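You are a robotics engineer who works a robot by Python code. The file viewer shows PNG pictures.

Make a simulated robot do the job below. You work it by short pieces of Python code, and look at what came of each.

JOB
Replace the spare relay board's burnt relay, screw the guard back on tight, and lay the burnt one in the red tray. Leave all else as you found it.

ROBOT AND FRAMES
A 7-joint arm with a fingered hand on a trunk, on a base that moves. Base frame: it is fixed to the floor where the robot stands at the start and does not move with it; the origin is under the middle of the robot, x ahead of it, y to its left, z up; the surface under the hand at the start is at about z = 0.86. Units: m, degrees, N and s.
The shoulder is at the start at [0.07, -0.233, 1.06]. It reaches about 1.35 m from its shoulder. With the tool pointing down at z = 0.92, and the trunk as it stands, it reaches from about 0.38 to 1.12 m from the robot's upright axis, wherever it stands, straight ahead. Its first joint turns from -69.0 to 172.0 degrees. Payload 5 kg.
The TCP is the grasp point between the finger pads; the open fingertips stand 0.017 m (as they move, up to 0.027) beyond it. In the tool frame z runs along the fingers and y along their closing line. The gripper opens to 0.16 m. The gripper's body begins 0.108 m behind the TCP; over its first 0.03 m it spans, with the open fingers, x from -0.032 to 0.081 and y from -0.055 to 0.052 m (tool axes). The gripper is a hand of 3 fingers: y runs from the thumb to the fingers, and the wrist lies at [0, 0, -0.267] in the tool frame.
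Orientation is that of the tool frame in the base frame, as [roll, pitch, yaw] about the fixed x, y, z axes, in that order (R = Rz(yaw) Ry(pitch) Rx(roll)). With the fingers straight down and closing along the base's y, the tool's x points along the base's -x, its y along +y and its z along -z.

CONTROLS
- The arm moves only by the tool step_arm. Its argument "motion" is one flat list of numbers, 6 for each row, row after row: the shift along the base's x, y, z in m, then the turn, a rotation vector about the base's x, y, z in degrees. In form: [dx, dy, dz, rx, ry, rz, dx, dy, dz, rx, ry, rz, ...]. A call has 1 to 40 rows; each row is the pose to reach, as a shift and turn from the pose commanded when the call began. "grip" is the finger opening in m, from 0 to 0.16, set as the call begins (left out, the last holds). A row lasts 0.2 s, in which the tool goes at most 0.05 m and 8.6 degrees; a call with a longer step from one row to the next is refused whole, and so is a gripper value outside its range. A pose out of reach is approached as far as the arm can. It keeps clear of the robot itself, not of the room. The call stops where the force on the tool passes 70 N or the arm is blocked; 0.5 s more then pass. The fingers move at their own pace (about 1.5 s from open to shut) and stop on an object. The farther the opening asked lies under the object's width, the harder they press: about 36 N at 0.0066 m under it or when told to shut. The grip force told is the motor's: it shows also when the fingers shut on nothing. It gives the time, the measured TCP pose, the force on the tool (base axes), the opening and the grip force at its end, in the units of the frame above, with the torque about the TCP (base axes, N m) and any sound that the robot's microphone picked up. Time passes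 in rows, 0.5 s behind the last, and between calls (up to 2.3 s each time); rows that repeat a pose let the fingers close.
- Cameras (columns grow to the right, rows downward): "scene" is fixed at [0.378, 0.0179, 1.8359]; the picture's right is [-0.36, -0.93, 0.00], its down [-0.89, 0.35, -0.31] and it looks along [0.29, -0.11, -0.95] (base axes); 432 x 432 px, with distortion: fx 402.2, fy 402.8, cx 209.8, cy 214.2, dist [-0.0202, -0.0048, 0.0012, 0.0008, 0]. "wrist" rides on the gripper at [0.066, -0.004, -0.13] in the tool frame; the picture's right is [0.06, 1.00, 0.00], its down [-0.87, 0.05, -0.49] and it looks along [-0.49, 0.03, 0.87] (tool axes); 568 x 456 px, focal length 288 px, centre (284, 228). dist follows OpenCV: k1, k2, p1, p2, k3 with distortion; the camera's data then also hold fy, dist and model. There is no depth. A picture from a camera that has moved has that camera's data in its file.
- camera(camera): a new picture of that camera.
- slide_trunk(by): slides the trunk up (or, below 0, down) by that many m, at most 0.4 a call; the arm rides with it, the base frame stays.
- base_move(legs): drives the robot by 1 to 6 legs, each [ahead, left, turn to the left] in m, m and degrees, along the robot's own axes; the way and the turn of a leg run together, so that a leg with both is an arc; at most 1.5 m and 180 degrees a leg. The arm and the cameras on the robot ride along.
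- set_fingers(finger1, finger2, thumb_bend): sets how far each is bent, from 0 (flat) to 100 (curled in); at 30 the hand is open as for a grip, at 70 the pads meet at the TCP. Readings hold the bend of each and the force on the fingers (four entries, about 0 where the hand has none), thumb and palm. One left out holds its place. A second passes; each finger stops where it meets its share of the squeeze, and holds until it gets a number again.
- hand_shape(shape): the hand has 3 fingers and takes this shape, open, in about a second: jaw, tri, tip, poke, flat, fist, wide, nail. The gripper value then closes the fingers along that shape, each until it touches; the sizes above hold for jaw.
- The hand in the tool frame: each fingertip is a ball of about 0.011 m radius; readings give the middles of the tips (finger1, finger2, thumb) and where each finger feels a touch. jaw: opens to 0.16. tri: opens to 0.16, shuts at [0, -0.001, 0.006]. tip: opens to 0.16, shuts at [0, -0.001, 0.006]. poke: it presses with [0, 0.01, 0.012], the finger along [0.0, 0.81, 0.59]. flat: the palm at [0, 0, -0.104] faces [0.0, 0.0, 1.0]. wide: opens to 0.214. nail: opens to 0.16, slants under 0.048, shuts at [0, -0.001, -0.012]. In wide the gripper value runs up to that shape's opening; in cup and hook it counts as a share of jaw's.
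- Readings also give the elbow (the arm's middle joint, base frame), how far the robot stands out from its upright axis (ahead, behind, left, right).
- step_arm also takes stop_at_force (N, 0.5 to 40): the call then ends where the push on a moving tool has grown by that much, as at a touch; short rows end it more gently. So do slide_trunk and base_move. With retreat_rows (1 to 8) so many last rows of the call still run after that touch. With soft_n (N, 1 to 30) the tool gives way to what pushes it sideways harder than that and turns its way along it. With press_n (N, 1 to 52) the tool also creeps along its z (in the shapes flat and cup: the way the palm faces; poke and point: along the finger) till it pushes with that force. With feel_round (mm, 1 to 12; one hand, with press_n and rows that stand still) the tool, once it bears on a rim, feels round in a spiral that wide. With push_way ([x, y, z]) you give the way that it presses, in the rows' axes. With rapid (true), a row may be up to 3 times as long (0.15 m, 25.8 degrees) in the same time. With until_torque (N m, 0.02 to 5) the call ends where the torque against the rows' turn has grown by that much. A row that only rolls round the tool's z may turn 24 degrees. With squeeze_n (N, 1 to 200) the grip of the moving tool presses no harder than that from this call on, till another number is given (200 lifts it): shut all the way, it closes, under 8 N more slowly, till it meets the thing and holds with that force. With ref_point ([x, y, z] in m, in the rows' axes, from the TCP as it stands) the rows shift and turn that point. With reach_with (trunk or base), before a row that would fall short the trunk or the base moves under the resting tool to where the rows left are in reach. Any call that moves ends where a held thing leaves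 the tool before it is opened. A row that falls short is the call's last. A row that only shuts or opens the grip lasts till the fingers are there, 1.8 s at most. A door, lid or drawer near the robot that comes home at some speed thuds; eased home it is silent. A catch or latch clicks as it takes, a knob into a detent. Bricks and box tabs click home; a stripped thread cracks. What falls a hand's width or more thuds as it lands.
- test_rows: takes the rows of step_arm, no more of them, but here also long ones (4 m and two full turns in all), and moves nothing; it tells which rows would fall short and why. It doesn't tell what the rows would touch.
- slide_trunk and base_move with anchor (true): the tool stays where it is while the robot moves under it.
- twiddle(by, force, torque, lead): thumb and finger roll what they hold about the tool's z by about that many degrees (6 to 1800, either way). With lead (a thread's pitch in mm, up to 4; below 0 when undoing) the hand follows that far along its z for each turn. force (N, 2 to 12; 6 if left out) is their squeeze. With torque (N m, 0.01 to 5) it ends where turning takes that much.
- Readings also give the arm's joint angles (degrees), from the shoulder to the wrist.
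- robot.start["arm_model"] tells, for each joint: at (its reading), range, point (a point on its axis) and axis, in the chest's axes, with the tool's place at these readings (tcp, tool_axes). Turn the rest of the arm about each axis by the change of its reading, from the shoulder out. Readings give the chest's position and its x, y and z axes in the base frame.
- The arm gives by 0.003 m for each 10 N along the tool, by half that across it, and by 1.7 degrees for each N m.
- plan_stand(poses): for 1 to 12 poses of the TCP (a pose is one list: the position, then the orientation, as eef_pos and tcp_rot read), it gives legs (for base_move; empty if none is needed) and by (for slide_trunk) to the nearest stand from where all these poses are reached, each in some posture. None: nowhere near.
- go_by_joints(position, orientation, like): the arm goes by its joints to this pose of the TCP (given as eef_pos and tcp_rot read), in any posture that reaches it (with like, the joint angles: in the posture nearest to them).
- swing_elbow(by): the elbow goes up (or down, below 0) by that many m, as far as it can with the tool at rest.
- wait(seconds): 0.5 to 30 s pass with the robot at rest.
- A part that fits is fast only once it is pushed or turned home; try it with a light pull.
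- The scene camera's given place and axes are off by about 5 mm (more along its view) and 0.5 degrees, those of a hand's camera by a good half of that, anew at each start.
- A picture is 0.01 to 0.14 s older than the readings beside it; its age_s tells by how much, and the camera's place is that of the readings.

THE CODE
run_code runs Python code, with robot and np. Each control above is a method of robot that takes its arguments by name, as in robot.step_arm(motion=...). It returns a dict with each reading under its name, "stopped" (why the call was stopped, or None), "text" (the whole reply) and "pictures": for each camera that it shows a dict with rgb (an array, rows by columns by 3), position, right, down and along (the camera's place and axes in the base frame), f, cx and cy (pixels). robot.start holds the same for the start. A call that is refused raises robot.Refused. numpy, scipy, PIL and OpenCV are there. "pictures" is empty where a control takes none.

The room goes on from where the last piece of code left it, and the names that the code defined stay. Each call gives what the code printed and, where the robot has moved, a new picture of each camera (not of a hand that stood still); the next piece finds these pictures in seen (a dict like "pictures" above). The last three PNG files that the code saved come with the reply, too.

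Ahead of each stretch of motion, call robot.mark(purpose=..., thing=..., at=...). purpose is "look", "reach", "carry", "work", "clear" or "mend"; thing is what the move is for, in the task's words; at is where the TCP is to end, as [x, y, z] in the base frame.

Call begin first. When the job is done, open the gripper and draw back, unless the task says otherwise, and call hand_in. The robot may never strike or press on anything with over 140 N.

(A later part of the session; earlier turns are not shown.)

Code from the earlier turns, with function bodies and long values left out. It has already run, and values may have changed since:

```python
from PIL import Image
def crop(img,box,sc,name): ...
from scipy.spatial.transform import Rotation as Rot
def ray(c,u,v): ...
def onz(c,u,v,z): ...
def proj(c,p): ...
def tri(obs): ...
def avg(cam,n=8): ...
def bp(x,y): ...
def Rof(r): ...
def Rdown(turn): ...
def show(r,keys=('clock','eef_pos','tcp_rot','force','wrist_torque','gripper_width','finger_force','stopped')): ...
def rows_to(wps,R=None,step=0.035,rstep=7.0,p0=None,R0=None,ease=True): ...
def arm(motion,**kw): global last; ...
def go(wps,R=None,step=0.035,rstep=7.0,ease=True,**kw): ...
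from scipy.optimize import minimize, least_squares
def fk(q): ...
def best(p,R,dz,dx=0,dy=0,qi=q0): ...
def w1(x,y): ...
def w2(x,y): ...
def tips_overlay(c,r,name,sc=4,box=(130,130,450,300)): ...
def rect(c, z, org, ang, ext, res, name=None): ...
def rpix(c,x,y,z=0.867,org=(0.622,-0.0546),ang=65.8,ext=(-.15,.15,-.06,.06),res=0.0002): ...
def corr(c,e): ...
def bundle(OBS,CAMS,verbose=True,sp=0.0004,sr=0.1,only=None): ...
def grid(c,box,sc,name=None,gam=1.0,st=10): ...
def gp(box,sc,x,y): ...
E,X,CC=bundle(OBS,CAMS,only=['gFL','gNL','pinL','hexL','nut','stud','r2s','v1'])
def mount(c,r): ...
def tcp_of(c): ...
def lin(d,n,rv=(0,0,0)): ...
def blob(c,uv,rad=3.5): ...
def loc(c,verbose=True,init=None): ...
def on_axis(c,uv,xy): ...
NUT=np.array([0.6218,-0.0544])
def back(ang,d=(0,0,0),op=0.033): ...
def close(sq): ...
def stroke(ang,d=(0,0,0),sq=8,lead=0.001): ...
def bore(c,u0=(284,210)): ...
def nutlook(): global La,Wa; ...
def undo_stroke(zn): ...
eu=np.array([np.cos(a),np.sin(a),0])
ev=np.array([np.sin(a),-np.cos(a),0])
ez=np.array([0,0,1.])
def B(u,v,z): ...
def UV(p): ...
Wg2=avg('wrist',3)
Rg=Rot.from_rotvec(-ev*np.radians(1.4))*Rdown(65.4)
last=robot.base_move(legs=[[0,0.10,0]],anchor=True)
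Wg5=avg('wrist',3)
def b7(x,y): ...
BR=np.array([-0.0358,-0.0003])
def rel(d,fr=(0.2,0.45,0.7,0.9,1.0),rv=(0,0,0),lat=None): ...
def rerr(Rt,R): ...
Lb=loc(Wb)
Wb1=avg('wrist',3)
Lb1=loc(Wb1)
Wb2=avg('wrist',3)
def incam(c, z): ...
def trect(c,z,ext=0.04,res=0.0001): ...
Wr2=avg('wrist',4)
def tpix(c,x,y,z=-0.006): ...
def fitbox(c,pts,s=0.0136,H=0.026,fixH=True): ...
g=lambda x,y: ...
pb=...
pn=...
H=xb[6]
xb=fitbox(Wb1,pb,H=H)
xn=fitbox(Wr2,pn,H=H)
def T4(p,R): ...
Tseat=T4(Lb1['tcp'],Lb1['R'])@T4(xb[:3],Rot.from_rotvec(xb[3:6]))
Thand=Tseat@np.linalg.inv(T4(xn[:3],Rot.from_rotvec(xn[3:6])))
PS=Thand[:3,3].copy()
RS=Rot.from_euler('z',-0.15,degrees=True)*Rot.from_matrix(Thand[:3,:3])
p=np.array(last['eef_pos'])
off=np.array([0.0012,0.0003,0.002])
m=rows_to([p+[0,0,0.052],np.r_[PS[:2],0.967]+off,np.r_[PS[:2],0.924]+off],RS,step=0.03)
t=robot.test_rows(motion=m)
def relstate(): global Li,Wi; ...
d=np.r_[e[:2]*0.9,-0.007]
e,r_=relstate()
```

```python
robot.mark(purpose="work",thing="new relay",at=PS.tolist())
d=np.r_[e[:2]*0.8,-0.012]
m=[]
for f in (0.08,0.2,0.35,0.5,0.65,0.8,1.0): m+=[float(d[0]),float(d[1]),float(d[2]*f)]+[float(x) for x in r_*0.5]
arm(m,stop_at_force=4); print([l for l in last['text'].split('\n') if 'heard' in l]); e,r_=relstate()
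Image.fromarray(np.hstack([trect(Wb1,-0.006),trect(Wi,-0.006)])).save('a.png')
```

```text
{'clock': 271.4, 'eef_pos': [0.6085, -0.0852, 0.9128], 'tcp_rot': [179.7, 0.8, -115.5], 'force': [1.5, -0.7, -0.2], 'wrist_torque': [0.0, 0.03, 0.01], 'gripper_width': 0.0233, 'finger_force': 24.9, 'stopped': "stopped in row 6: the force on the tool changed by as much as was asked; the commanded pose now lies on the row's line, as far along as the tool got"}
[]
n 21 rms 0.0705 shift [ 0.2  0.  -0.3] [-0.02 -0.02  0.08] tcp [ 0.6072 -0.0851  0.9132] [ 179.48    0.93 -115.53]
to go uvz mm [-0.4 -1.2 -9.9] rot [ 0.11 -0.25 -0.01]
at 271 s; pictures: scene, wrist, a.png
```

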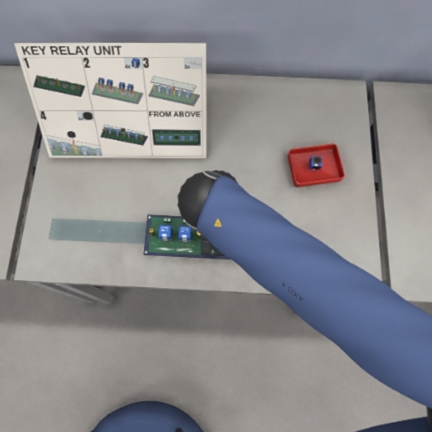

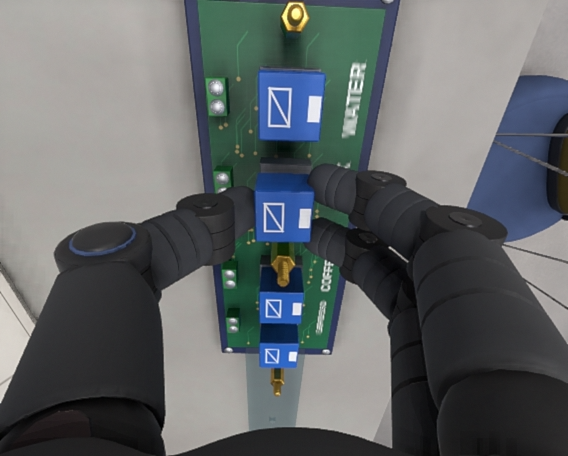

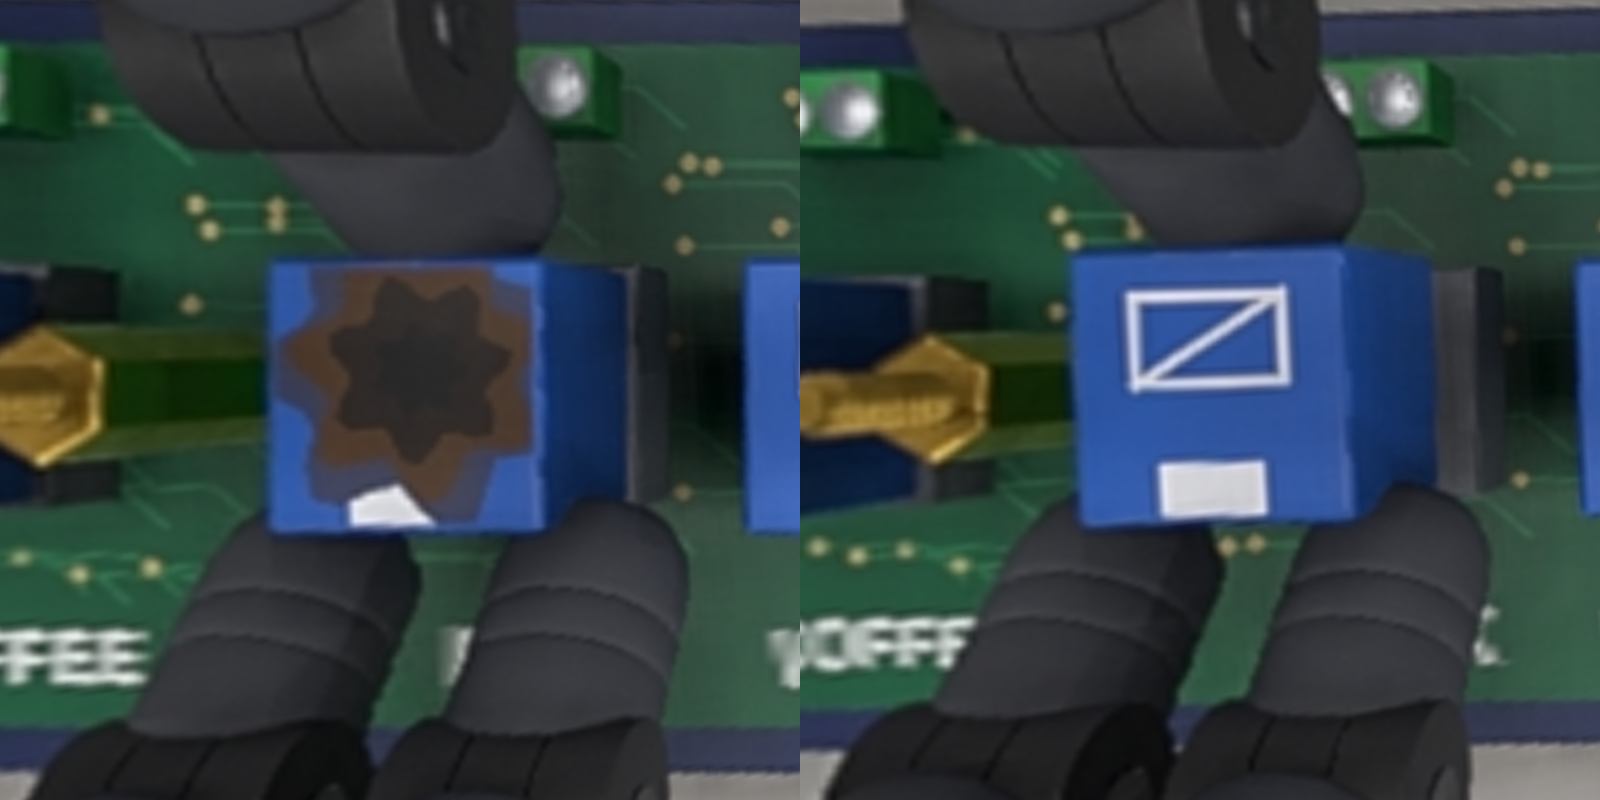

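```python
d=np.r_[e[:2]*0.8,0]
m=[float(d[0]*.5),float(d[1]*.5),0,0,0,0]+[float(d[0]),float(d[1]),0,0,0,0]
for z in (-0.001,-0.002,-0.004,-0.006,-0.008): m+=[float(d[0]),float(d[1]),z,0,0,0]
arm(m,stop_at_force=6); print([l for l in last['text'].split('\n') if 'heard' in l]); e,r_=relstate()
Image.fromarray(np.hstack([trect(Wb1,-0.006),trect(Wi,-0.006)])).save('a.png')
```

```text
{'clock': 273.5, 'eef_pos': [0.6068, -0.0847, 0.9085], 'tcp_rot': [179.6, 0.8, -115.6], 'force': [-1.4, -0.6, -1.1], 'wrist_torque': [-0.02, 0.06, -0.01], 'gripper_width': 0.0233, 'finger_force': 25.2, 'stopped': "stopped in row 7: the force on the tool changed by as much as was asked; the commanded pose now lies on the row's line, as far along as the tool got"}
[]
n 20 rms 0.108 shift [-0.3  0.7  1.3] [-0.02 -0.06  0.02] tcp [ 0.606  -0.0849  0.9082] [ 179.35    0.9  -115.55]
to go uvz mm [-0.1 -0.  -4.9] rot [ 0.08 -0.38  0.01]
at 274 s; pictures: scene, wrist, a.png
```

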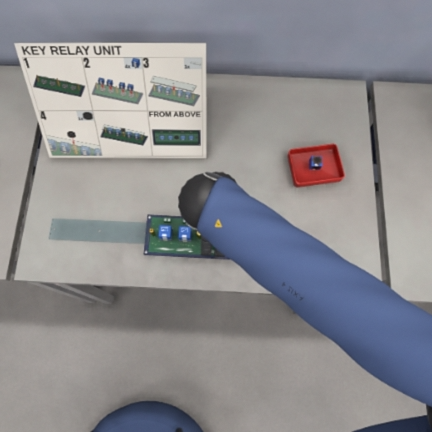

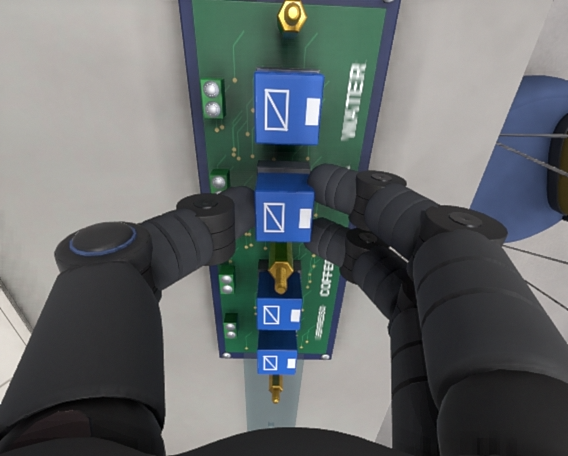

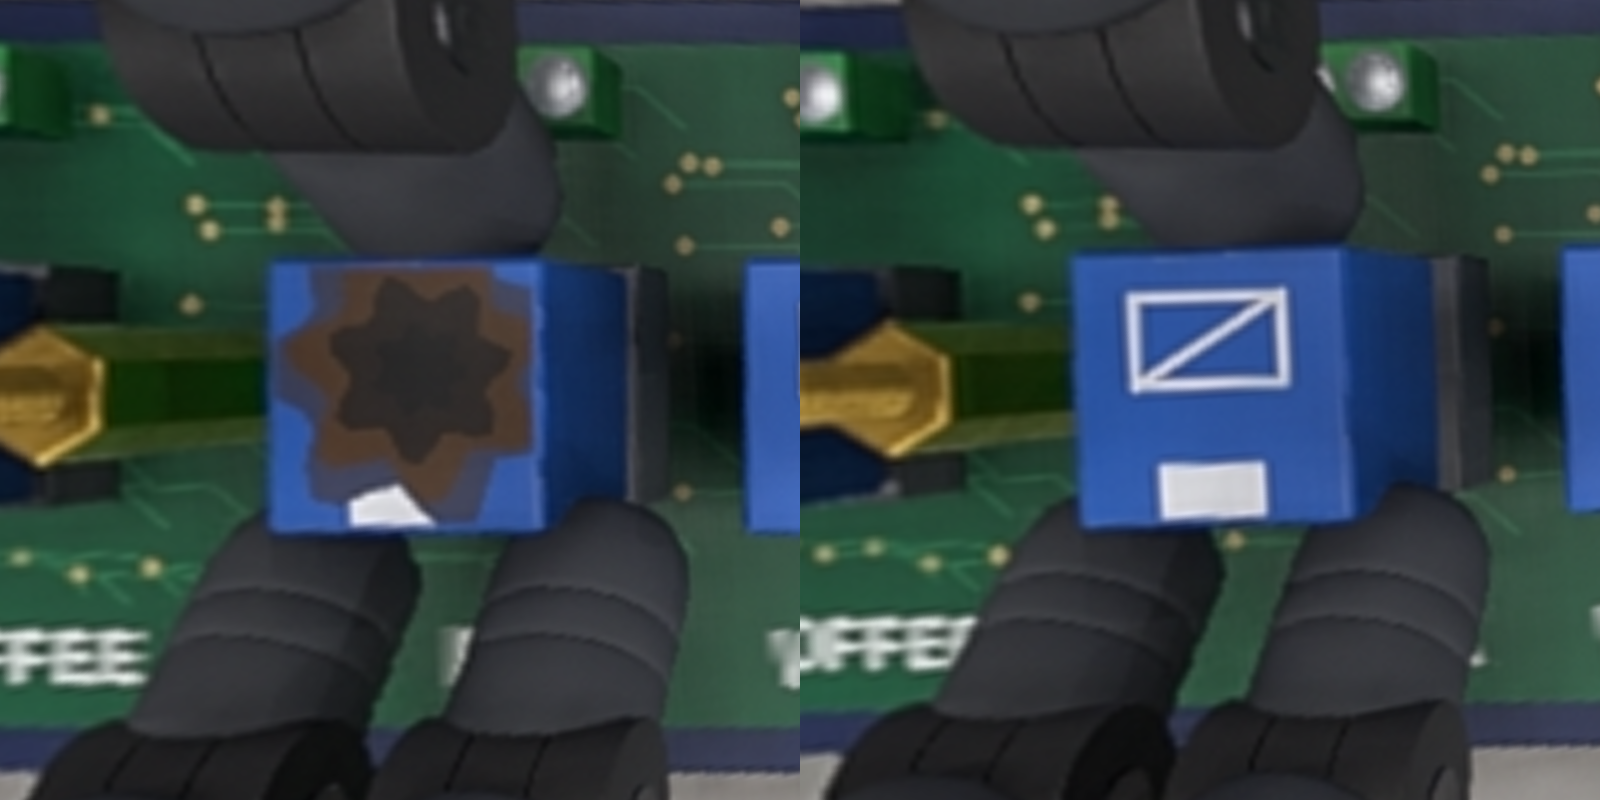

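```python
arm(lin([0,0,-0.015],15),stop_at_force=28); print(last['text']); e,r_=relstate()
Image.fromarray(np.hstack([trect(Wb1,-0.006),trect(Wi,-0.006)])).save('a.png')
Image.fromarray(np.vstack([rect(c,0.9097,NUT,65.7,(-.11,.04,-.025,.025),0.0001) for c in (Lb1,Li)])).save('b.png')
```

```text
{'clock': 276.8, 'eef_pos': [0.6078, -0.085, 0.9014], 'tcp_rot': [179.7, 0.7, -115.7], 'force': [-3.6, -3.2, 18.7], 'wrist_torque': [-0.1, 0.09, 0.01], 'gripper_width': 0.0243, 'finger_force': 24.8, 'stopped': None}
clock: 276.8
eef_pos: [0.6078, -0.085, 0.9014]
tcp_rot: [179.7, 0.7, -115.7]
force: [-3.6, -3.2, 18.7]
wrist_torque: [-0.1, 0.09, 0.01]
gripper_width: 0.0243
finger_force: 24.8
shape: tip
bend: [65.0, 65.0, 64.0]
finger forces: [14.8, 13.6, 0.0, 0.0, 26.2, 0.0]
fingertips: [[0.0148, 0.0206, 0.0052], [-0.014, 0.0212, 0.0055], [-0.0003, -0.0226, 0.0036]]
touch: [[0.0155, 0.0128, 0.0061], [-0.0121, 0.0144, 0.0051], [0.0001, -0.0142, 0.0036]]
joint angles: [-15.9, 132.5, 9.3, 116.8, -59.3, 31.0, -19.1]
elbow: [0.2125, -0.2082, 1.4153]
joints allow a turn about the tool's z of: [190.0, -150.0]
trunk travel left (down, up): [-0.447, 0.493]
robot x, y, heading: [0.002, 0.4313, 0.2]
stands out: [0.683, 0.28, 0.28, 0.75]
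chest position: [0.0007, 0.4274, 1.0557]
chest axes: [[1.0, 0.0025, -0.0013], [-0.0025, 1.0, 0.0044], [0.0013, -0.0044, 1.0]]
heard: snap
n 20 rms 0.1185 shift [ 0.2 -0.4  1. ] [ 0.   -0.06  0.06] tcp [ 0.6065 -0.0848  0.9015] [ 179.54    0.86 -115.56]
to go uvz mm [-0.4 -0.4  1.8] rot [ 0.2  -0.22  0.02]
at 277 s; pictures: scene, wrist, a.png, b.png
```

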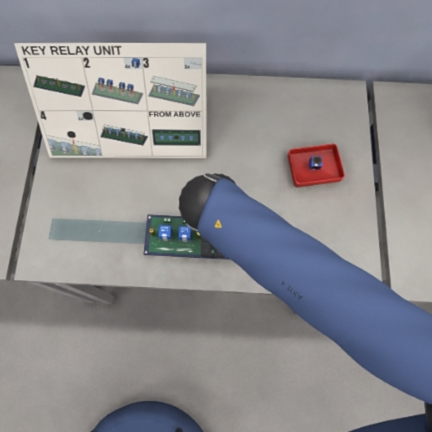

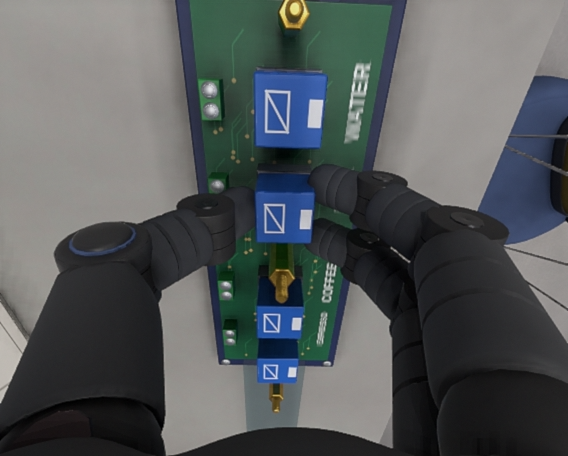

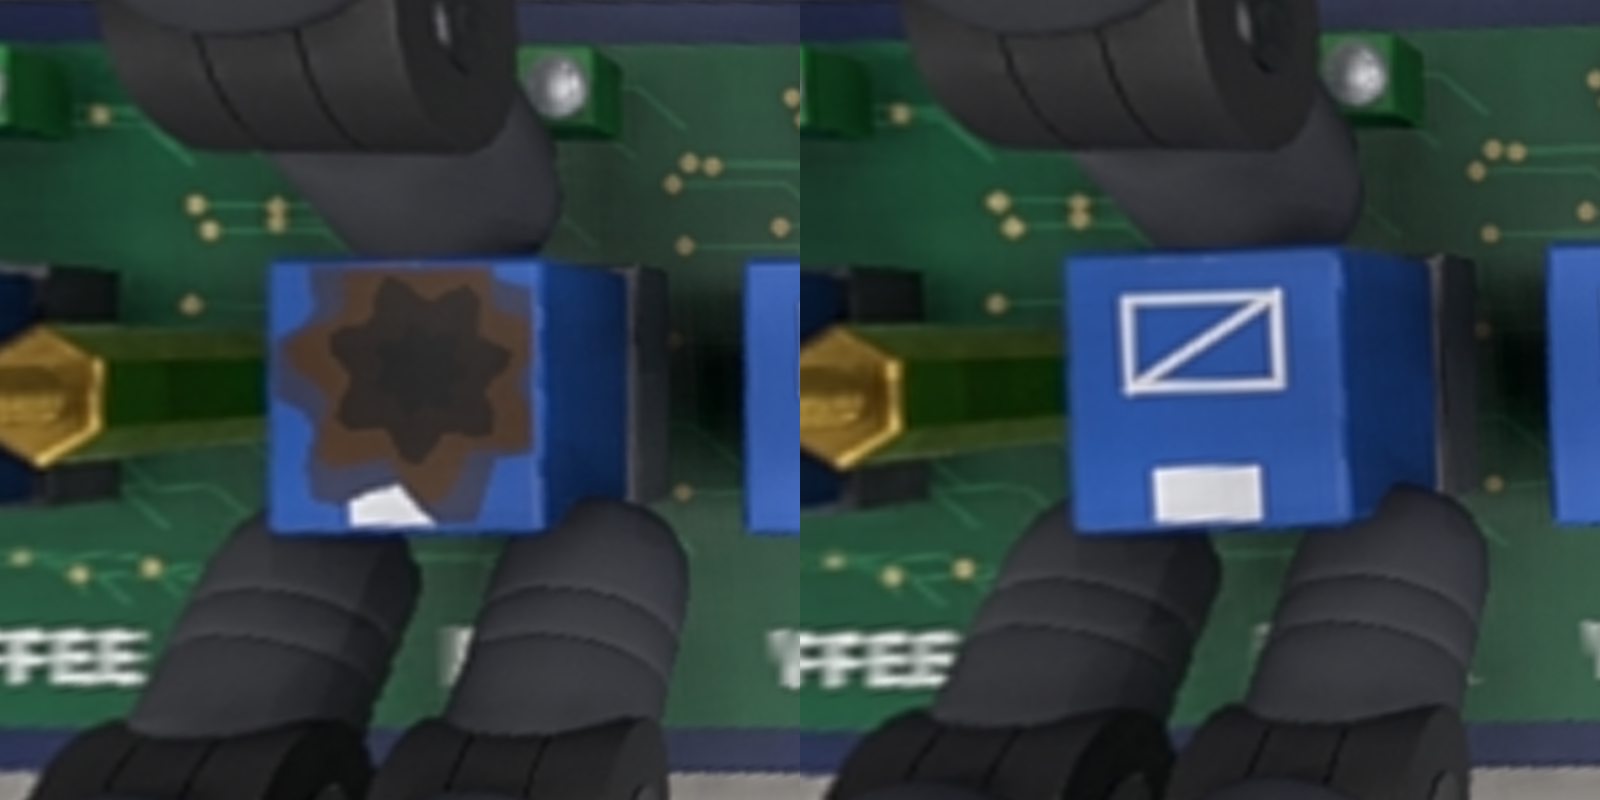

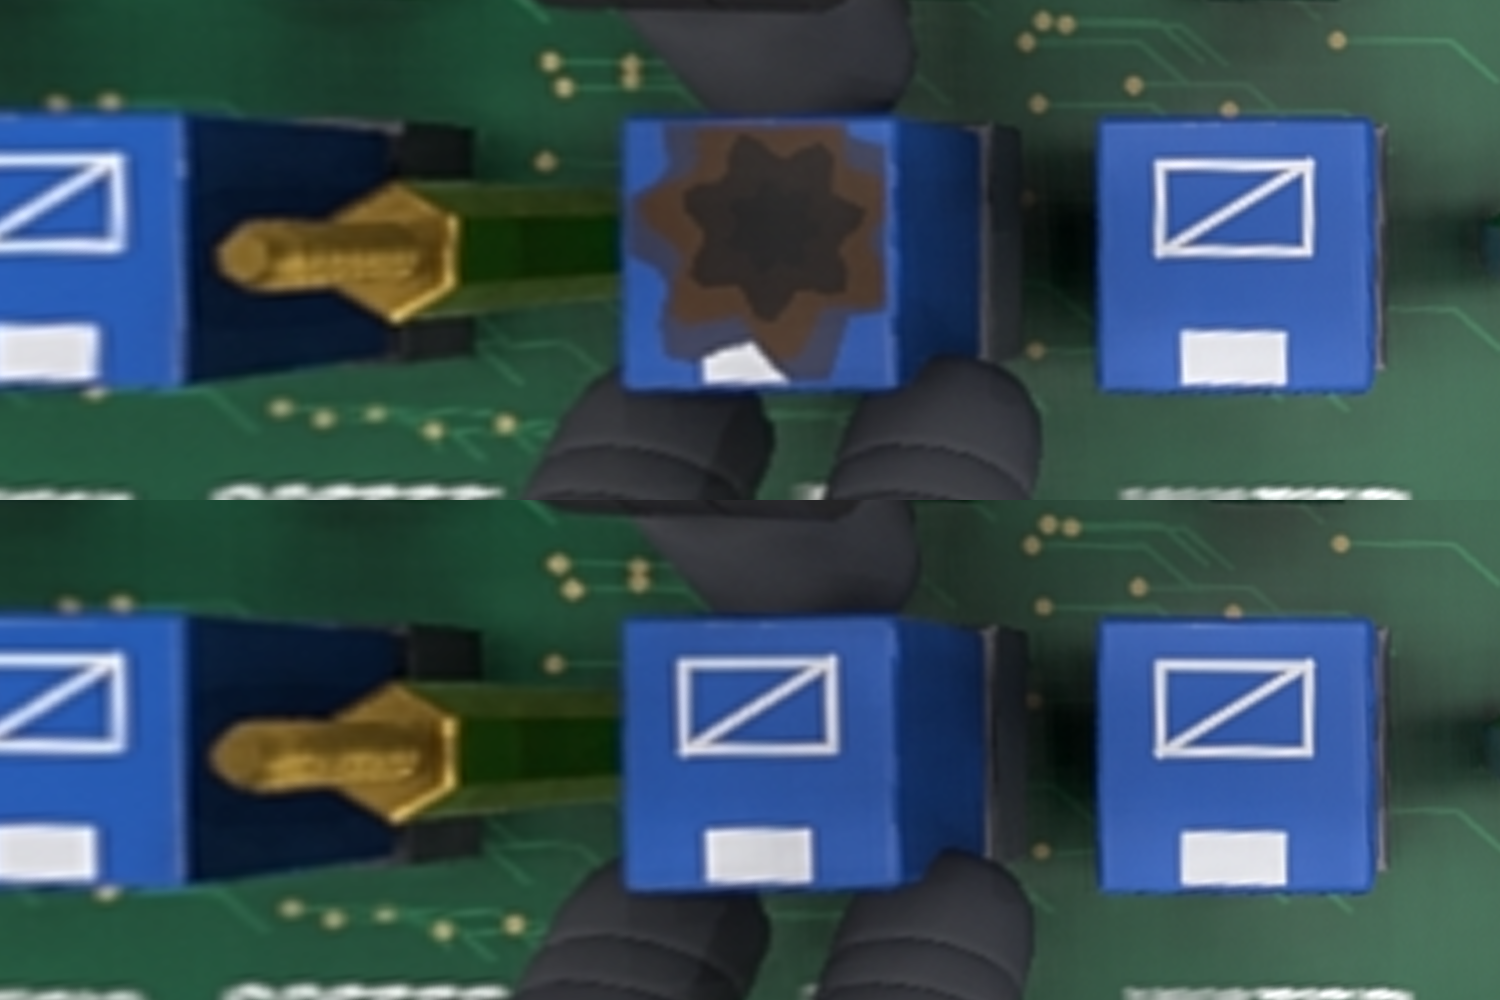

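```python
arm(lin([0,0,0.0055],3)); 
f0=last['force'][2]
arm(lin([0,0,0.007],7),stop_at_force=float(np.clip(f0+3.5,2.5,12))); print([l for l in last['text'].split('\n') if 'heard' in l]); e,r_=relstate()
Image.fromarray(np.vstack([rect(c,0.9097,NUT,65.7,(-.11,.04,-.025,.025),0.0001) for c in (Lb1,Li)])).save('b.png')
```

```text
{'clock': 277.6, 'eef_pos': [0.6078, -0.085, 0.9018], 'tcp_rot': [179.6, 0.9, -115.6], 'force': [-2.4, -4.1, 8.8], 'wrist_torque': [-0.02, 0.06, -0.04], 'gripper_width': 0.0242, 'finger_force': 25.1, 'stopped': None}
{'clock': 279.4, 'eef_pos': [0.6077, -0.0851, 0.9027], 'tcp_rot': [179.7, 1.0, -115.5], 'force': [-0.2, 2.0, -9.3], 'wrist_torque': [0.09, 0.02, -0.03], 'gripper_width': 0.0228, 'finger_force': 25.1, 'stopped': None}
[]
n 20 rms 0.0975 shift [-0.1  0.8  0.4] [-0.01  0.02  0.07] tcp [ 0.6064 -0.0855  0.9033] [ 179.45    1.01 -115.52]
to go uvz mm [ 0.2 -0.6 -0.1] rot [ 0.03 -0.23 -0.02]
at 279 s; pictures: scene, wrist, b.png
```

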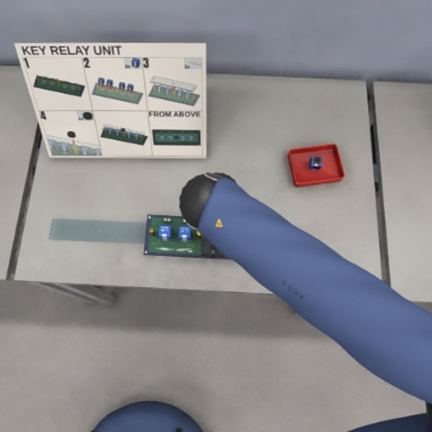

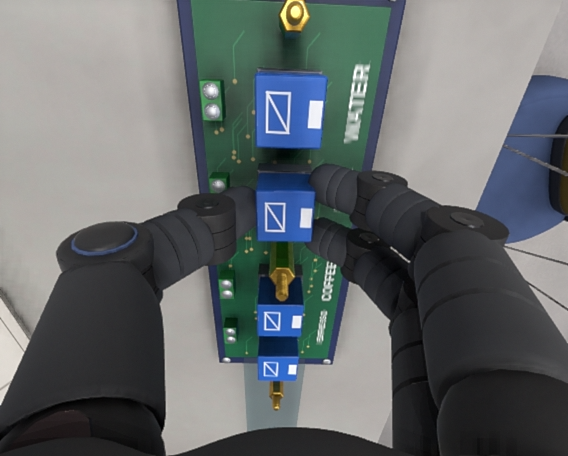

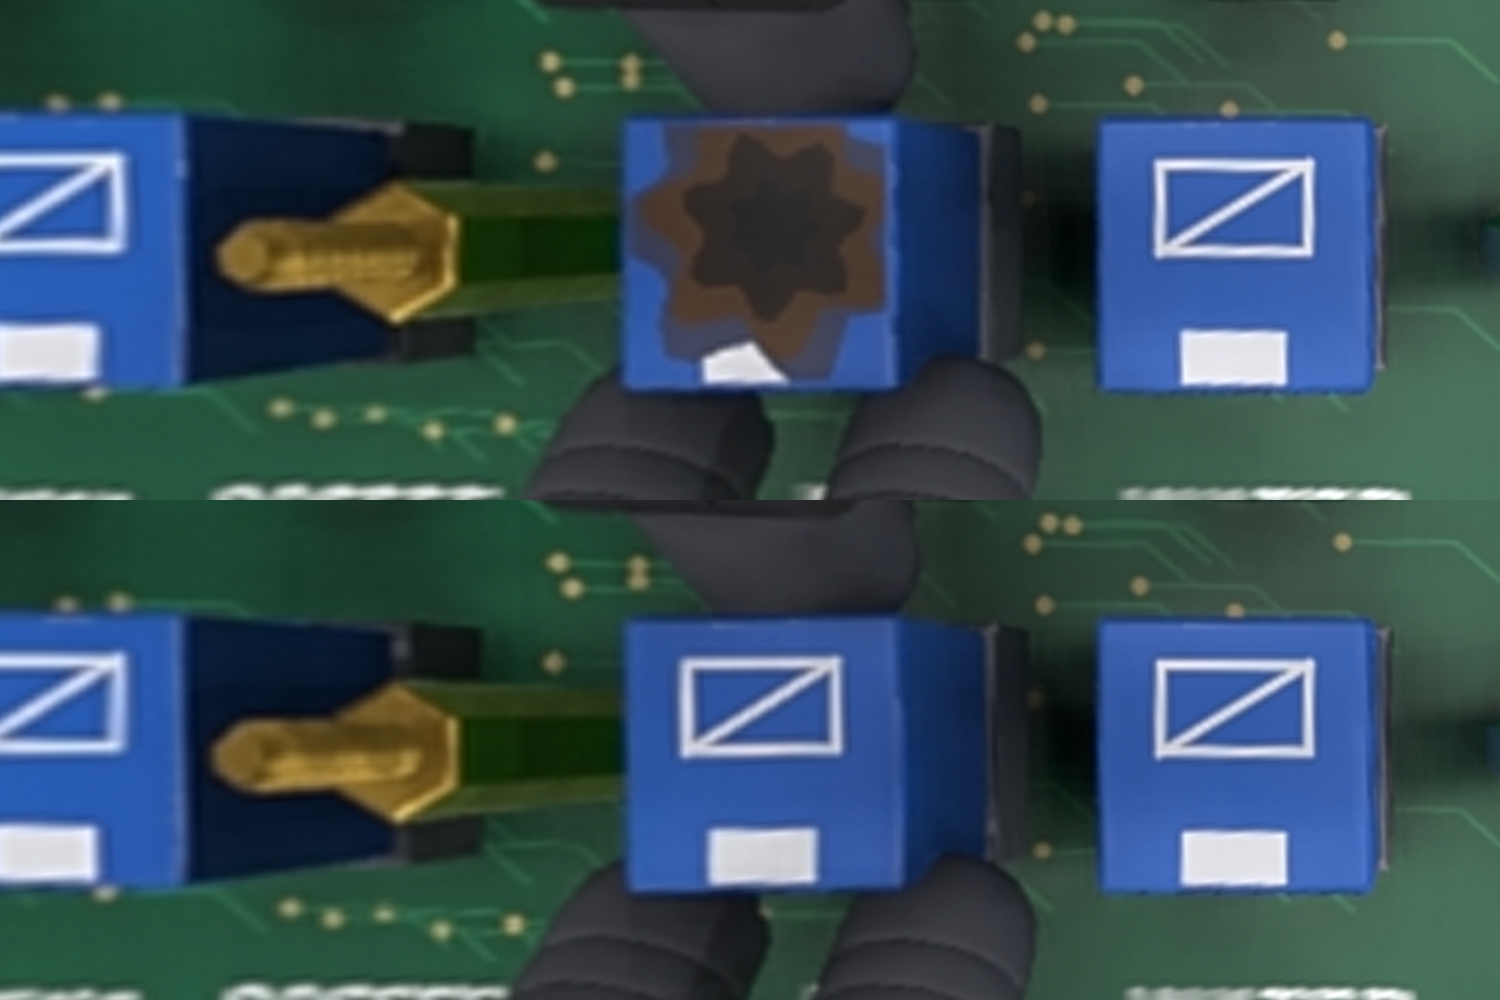

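```python
arm(lin([0,0,-0.007],4)); print([l for l in last['text'].split('\n') if 'heard' in l])
robot.mark(purpose="clear",thing="new relay",at=B(BR[0],0,0.955).tolist())
arm([0,0,0.001,0,0,0, 0,0,0.003,0,0,0, 0,0,0.004,0,0,0, 0,0,0.012,0,0,0, 0,0,0.028,0,0,0, 0,0,0.045,0,0,0, 0,0,0.056,0,0,0],grip=0.066); print([l for l in last['text'].split('\n') if 'heard' in l])
Wi=avg('wrist',3); Li=loc(Wi)
Image.fromarray(np.vstack([rect(c,0.9097,NUT,65.7,(-.11,.04,-.025,.025),0.0001) for c in (Lb,Li)])).save('b.png')
```

```text
{'clock': 280.4, 'eef_pos': [0.608, -0.0835, 0.9018], 'tcp_rot': [180.0, 0.9, -115.6], 'force': [-1.2, 0.5, 10.4], 'wrist_torque': [-0.04, 0.06, 0.03], 'gripper_width': 0.0224, 'finger_force': 24.7, 'stopped': None}
[]
{'clock': 282.3, 'eef_pos': [0.6103, -0.0856, 0.9525], 'tcp_rot': [179.9, 0.9, -115.5], 'force': [-0.6, -0.2, 0.8], 'wrist_torque': [0.01, -0.02, 0.0], 'gripper_width': 0.0655, 'finger_force': 0.1, 'stopped': None}
[]
n 24 rms 0.1275 shift [ 0.1 -0.6  1.9] [-0.03 -0.08 -0.01] tcp [ 0.6077 -0.0858  0.9543] [ 179.77    1.   -115.53]
at 282 s; pictures: scene, wrist, b.png
```

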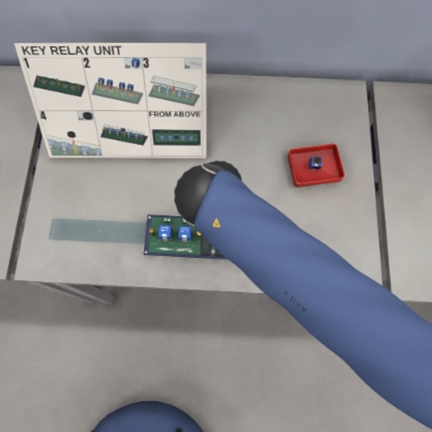

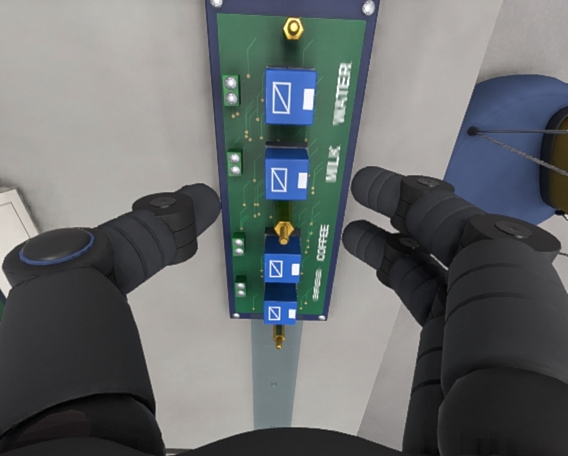

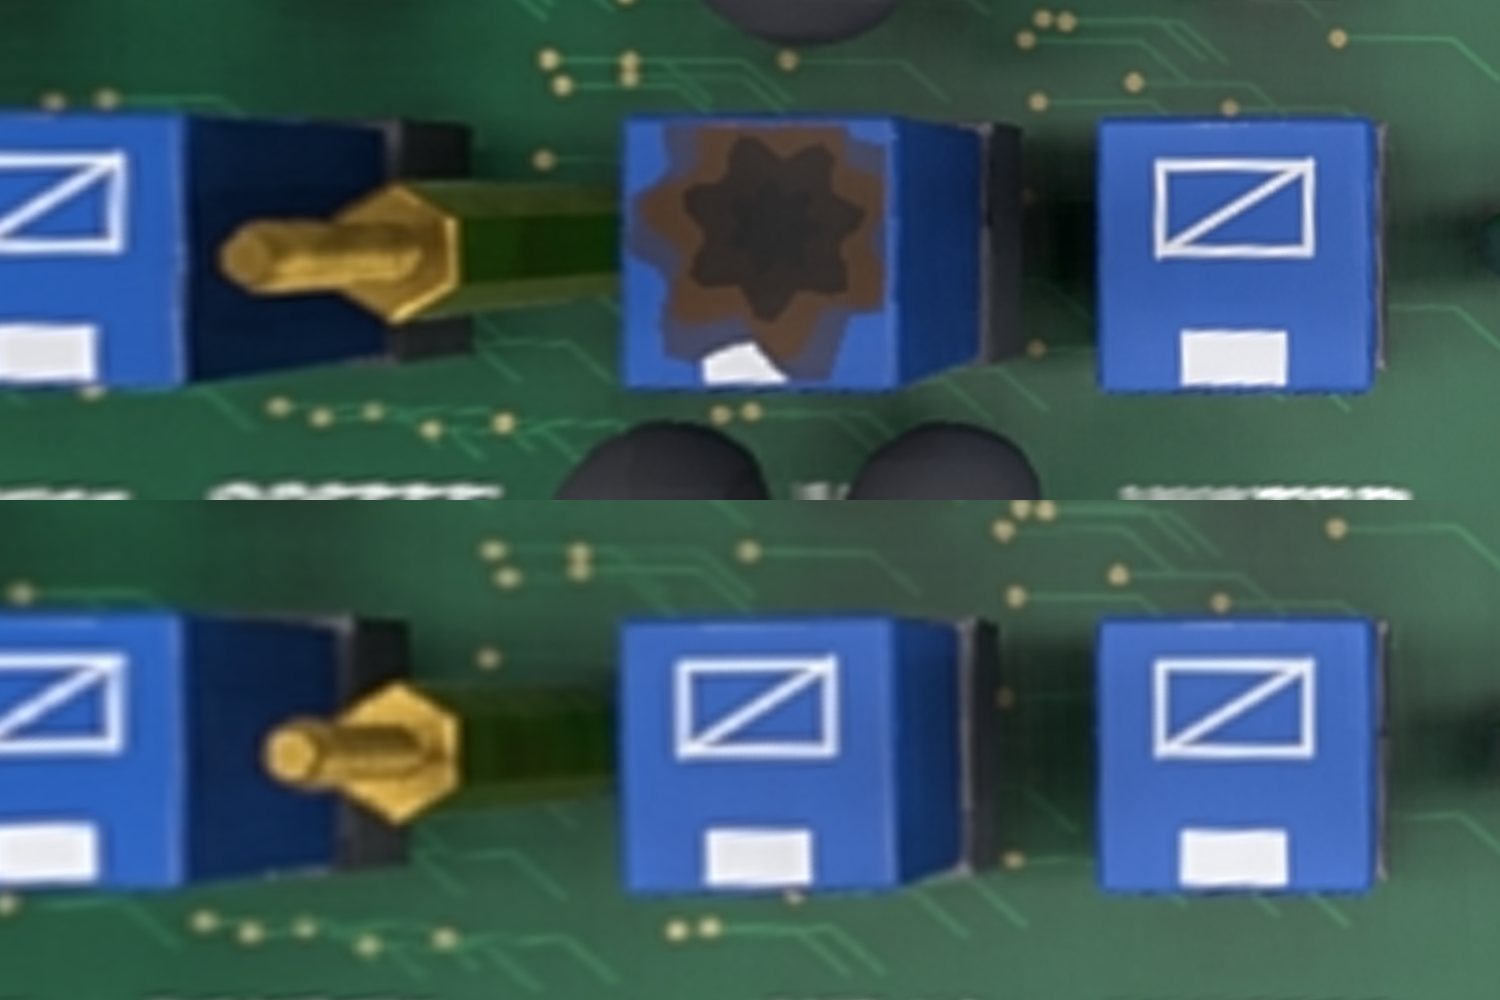

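```python
c5=corr(Wg5,E); g5=lambda x,y: gp((200,150),5,x,y)
for z in (0.865,0.866,0.867):
    a_,b_=onz(c5,*g5(191,1038),z),onz(c5,*g5(547,1050),z); print(z,UV(a_),UV(b_),np.linalg.norm(a_-b_).round(4))
for z in (0.868,0.869,0.870): print('hole',UV(onz(c5,*g5(417,299),z)))
print(UV(tcp_of(Wg5)[0]))
robot.mark(purpose="reach",thing="guard",at=B(0.252,0,0.879).tolist())
m=rows_to([B(0.17,0,0.958),B(0.25,0.001,0.945),B(0.252,0.001,0.90)],Rg,step=0.035)
t=robot.test_rows(motion=m); print(t['text'])
if 'would fall short' not in t['text']:
    arm(m); print(UV(last['eef_pos']),last['joint angles'],[l for l in last['text'].split('\n') if 'reach' in l])
    Wh=avg('wrist',3); print(UV(tcp_of(Wh)[0]))
    Image.fromarray(np.vstack([rect(corr(c,E),0.868,NUT,65.7,(.15,.41,-.05,.05),0.0002) for c in (Wg5,Wh)])).save('a.png')
```

```text
0.865 [0.3823 0.0298 0.865 ] [ 0.3827 -0.025   0.865 ] 0.0548
0.866 [0.381  0.0296 0.866 ] [ 0.3814 -0.0248  0.866 ] 0.0544
0.867 [0.3797 0.0295 0.867 ] [ 0.3801 -0.0246  0.867 ] 0.054
hole [0.2553 0.0017 0.868 ]
hole [0.2548 0.0017 0.869 ]
hole [0.2544 0.0017 0.87  ]
[2.519e-01 3.000e-04 8.809e-01]
every row is in reach
fingertips at the last pose, as now bent (base frame): [[0.678, 0.18, 0.896], [0.691, 0.207, 0.895], [0.764, 0.157, 0.896]]
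{'clock': 285.1, 'eef_pos': [0.723, 0.176, 0.8985], 'tcp_rot': [179.8, -1.5, -114.6], 'force': [0.2, 0.0, -0.2], 'wrist_torque': [-0.02, 0.0, 0.02], 'gripper_width': 0.0655, 'finger_force': 0.1, 'stopped': None}
[ 0.2516 -0.0026  0.8985] [-42.8, 145.5, 45.6, 109.8, -66.3, 30.6, 1.0] []
[ 0.2518 -0.0034  0.9007]
at 285 s; pictures: scene, wrist, a.png
```

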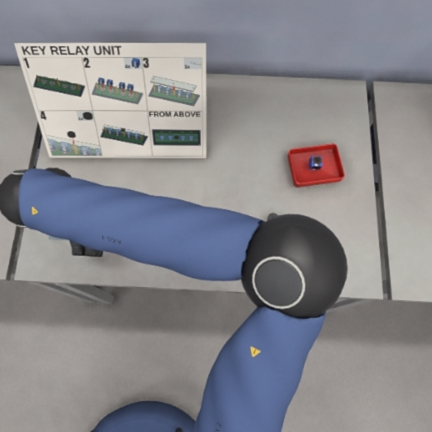

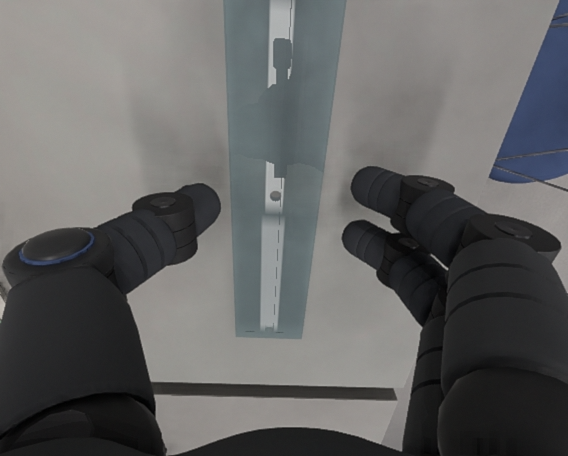

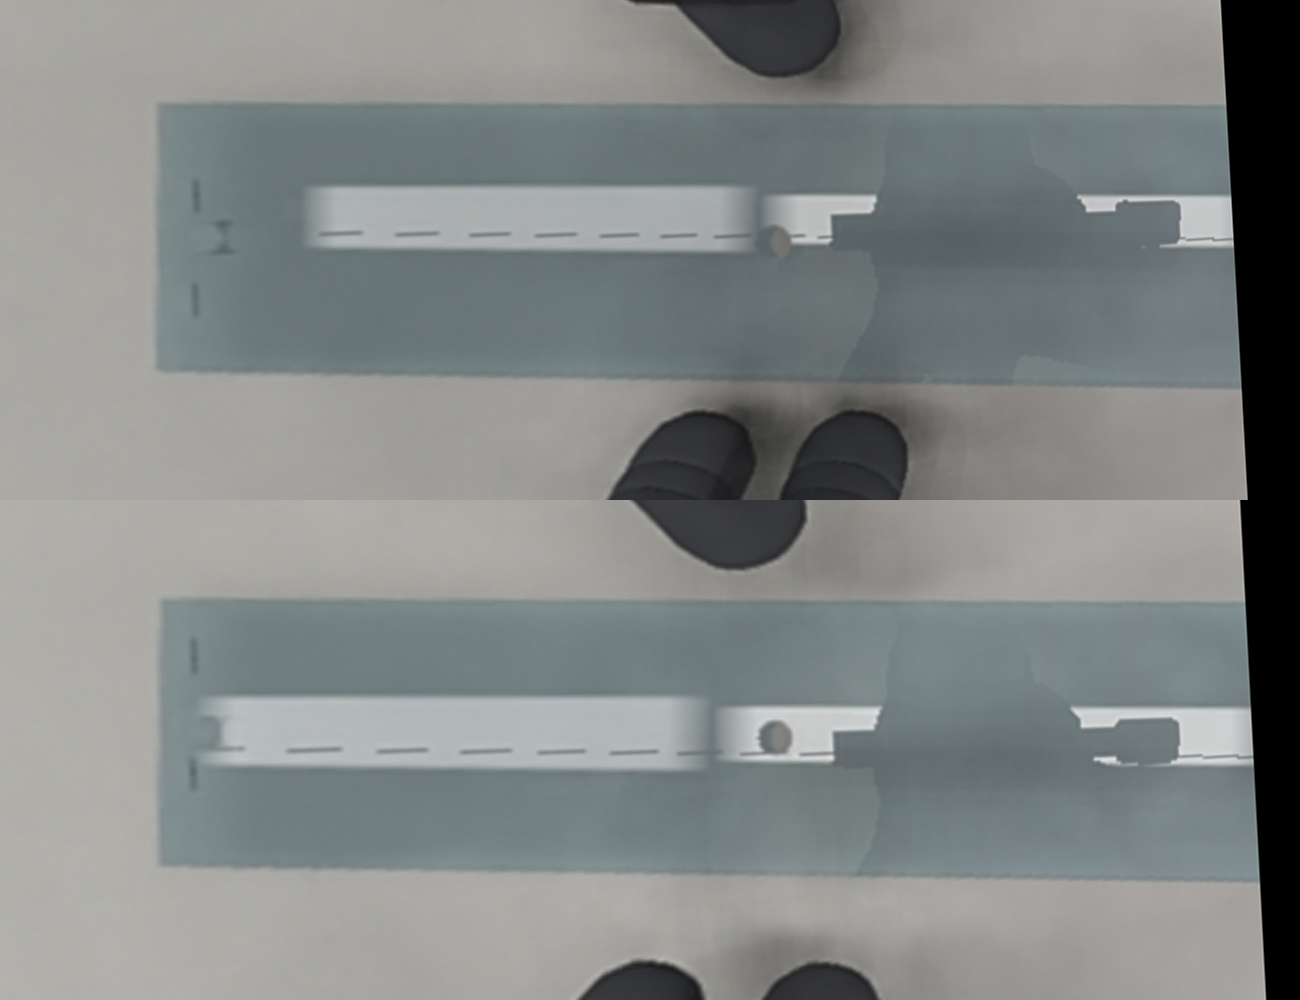

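```python
d=0.0015*eu+0.0043*ev-0.024*ez; rv=-ev*0.35
m=[]
for f,g_ in ((0.1,.5),(0.25,1),(0.45,1),(0.6,1),(0.7,1),(0.8,1),(0.9,1),(1,1)): m+=[float(d[0]*g_),float(d[1]*g_),float(d[2]*f)]+[float(x) for x in rv*g_]
arm(m,stop_at_force=2.5,grip=0.062); print(UV(last['eef_pos']),last['finger forces'],last.get('touch'))
Wh=avg('wrist',3); print(UV(tcp_of(Wh)[0]))
Image.fromarray(np.vstack([trect(Wg2,0.003,0.05,0.0002),trect(Wh,0.009,0.05,0.0002)])).save('a.png')
```

```text
{'clock': 287.4, 'eef_pos': [0.7276, 0.1766, 0.8795], 'tcp_rot': [179.7, -1.5, -114.6], 'force': [0.3, 0.3, 0.6], 'wrist_torque': [0.03, -0.02, 0.01], 'gripper_width': 0.062, 'finger_force': 0.0, 'stopped': "stopped in row 8: the force on the tool changed by as much as was asked; the commanded pose now lies on the row's line, as far along as the tool got"}
[0.2541 0.0014 0.8795] [0.0, 0.0, 0.0, 0.0, 0.0, 0.1] None
[0.2531 0.0018 0.8796]
at 287 s; pictures: scene, wrist, a.png
```

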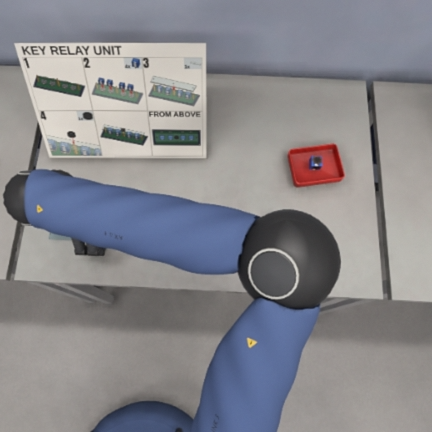

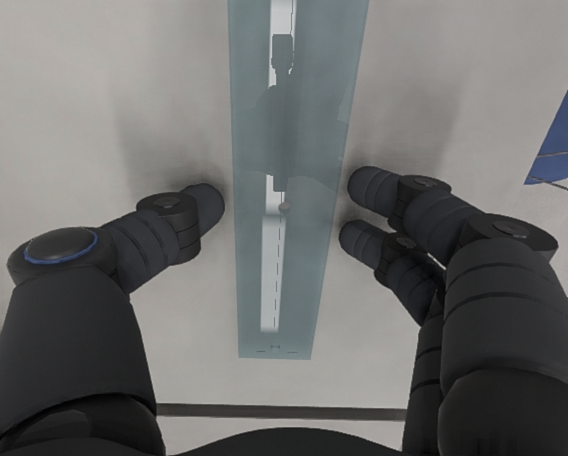

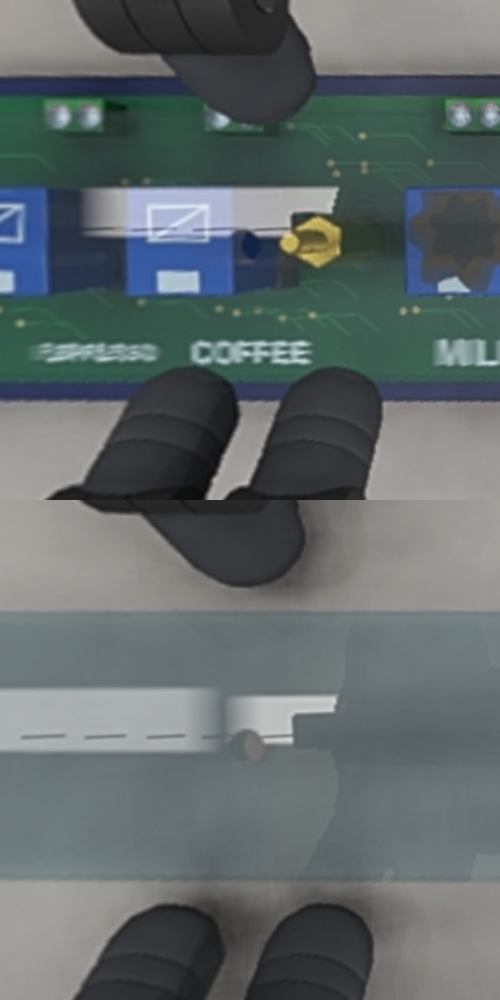

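```python
arm([0,0,-0.0008,0,0,0]*4,grip=0.0,squeeze_n=12); print(last['finger forces'],last['fingertips'],last.get('touch'))
if last['finger_force']>8 and last['gripper_width']>0.04:
    robot.mark(purpose="carry",thing="guard",at=B(0,0,0.922).tolist())
    m=[]
    for z in (0.001,0.003,0.006,0.011,0.018): m+=[0.0008*eu[0],0.0008*eu[1],z,0,0,0]
    arm([float(x) for x in m]); print(last['finger forces'],last['fingertips'],last.get('touch'))
Wh2=avg('wrist',4)
grid(Wh2,(200,150,380,390),5,'a.png',gam=1.2)
```

```text
{'clock': 289.2, 'eef_pos': [0.7285, 0.1765, 0.8793], 'tcp_rot': [179.7, -1.5, -114.6], 'force': [0.5, 0.3, 2.1], 'wrist_torque': [-0.02, -0.01, -0.01], 'gripper_width': 0.0483, 'finger_force': 11.8, 'stopped': None}
[4.6, 4.2, 0.1, 0.0, 9.6, 0.1] [[0.0153, 0.0353, 0.0062], [-0.0147, 0.0348, 0.0064], [0.0002, -0.0348, 0.0056]] [[0.0147, 0.0266, 0.0093], [-0.0151, 0.0275, 0.0093], [0.0001, -0.0265, 0.009]]
{'clock': 290.8, 'eef_pos': [0.7283, 0.1755, 0.8899], 'tcp_rot': [179.8, -1.9, -114.5], 'force': [0.2, 0.2, 0.6], 'wrist_torque': [-0.02, -0.01, -0.02], 'gripper_width': 0.0252, 'finger_force': 0.0, 'stopped': 'stopped in row 5: the held thing left the tool; the commanded pose is now the measured one'}
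[0.0, 0.0, 0.1, 0.0, 0.0, 0.0] [[0.0151, 0.0233, 0.0073], [-0.0145, 0.0238, 0.006], [0.0004, -0.0236, 0.0048]] None
at 291 s; pictures: scene, wrist, a.png
```

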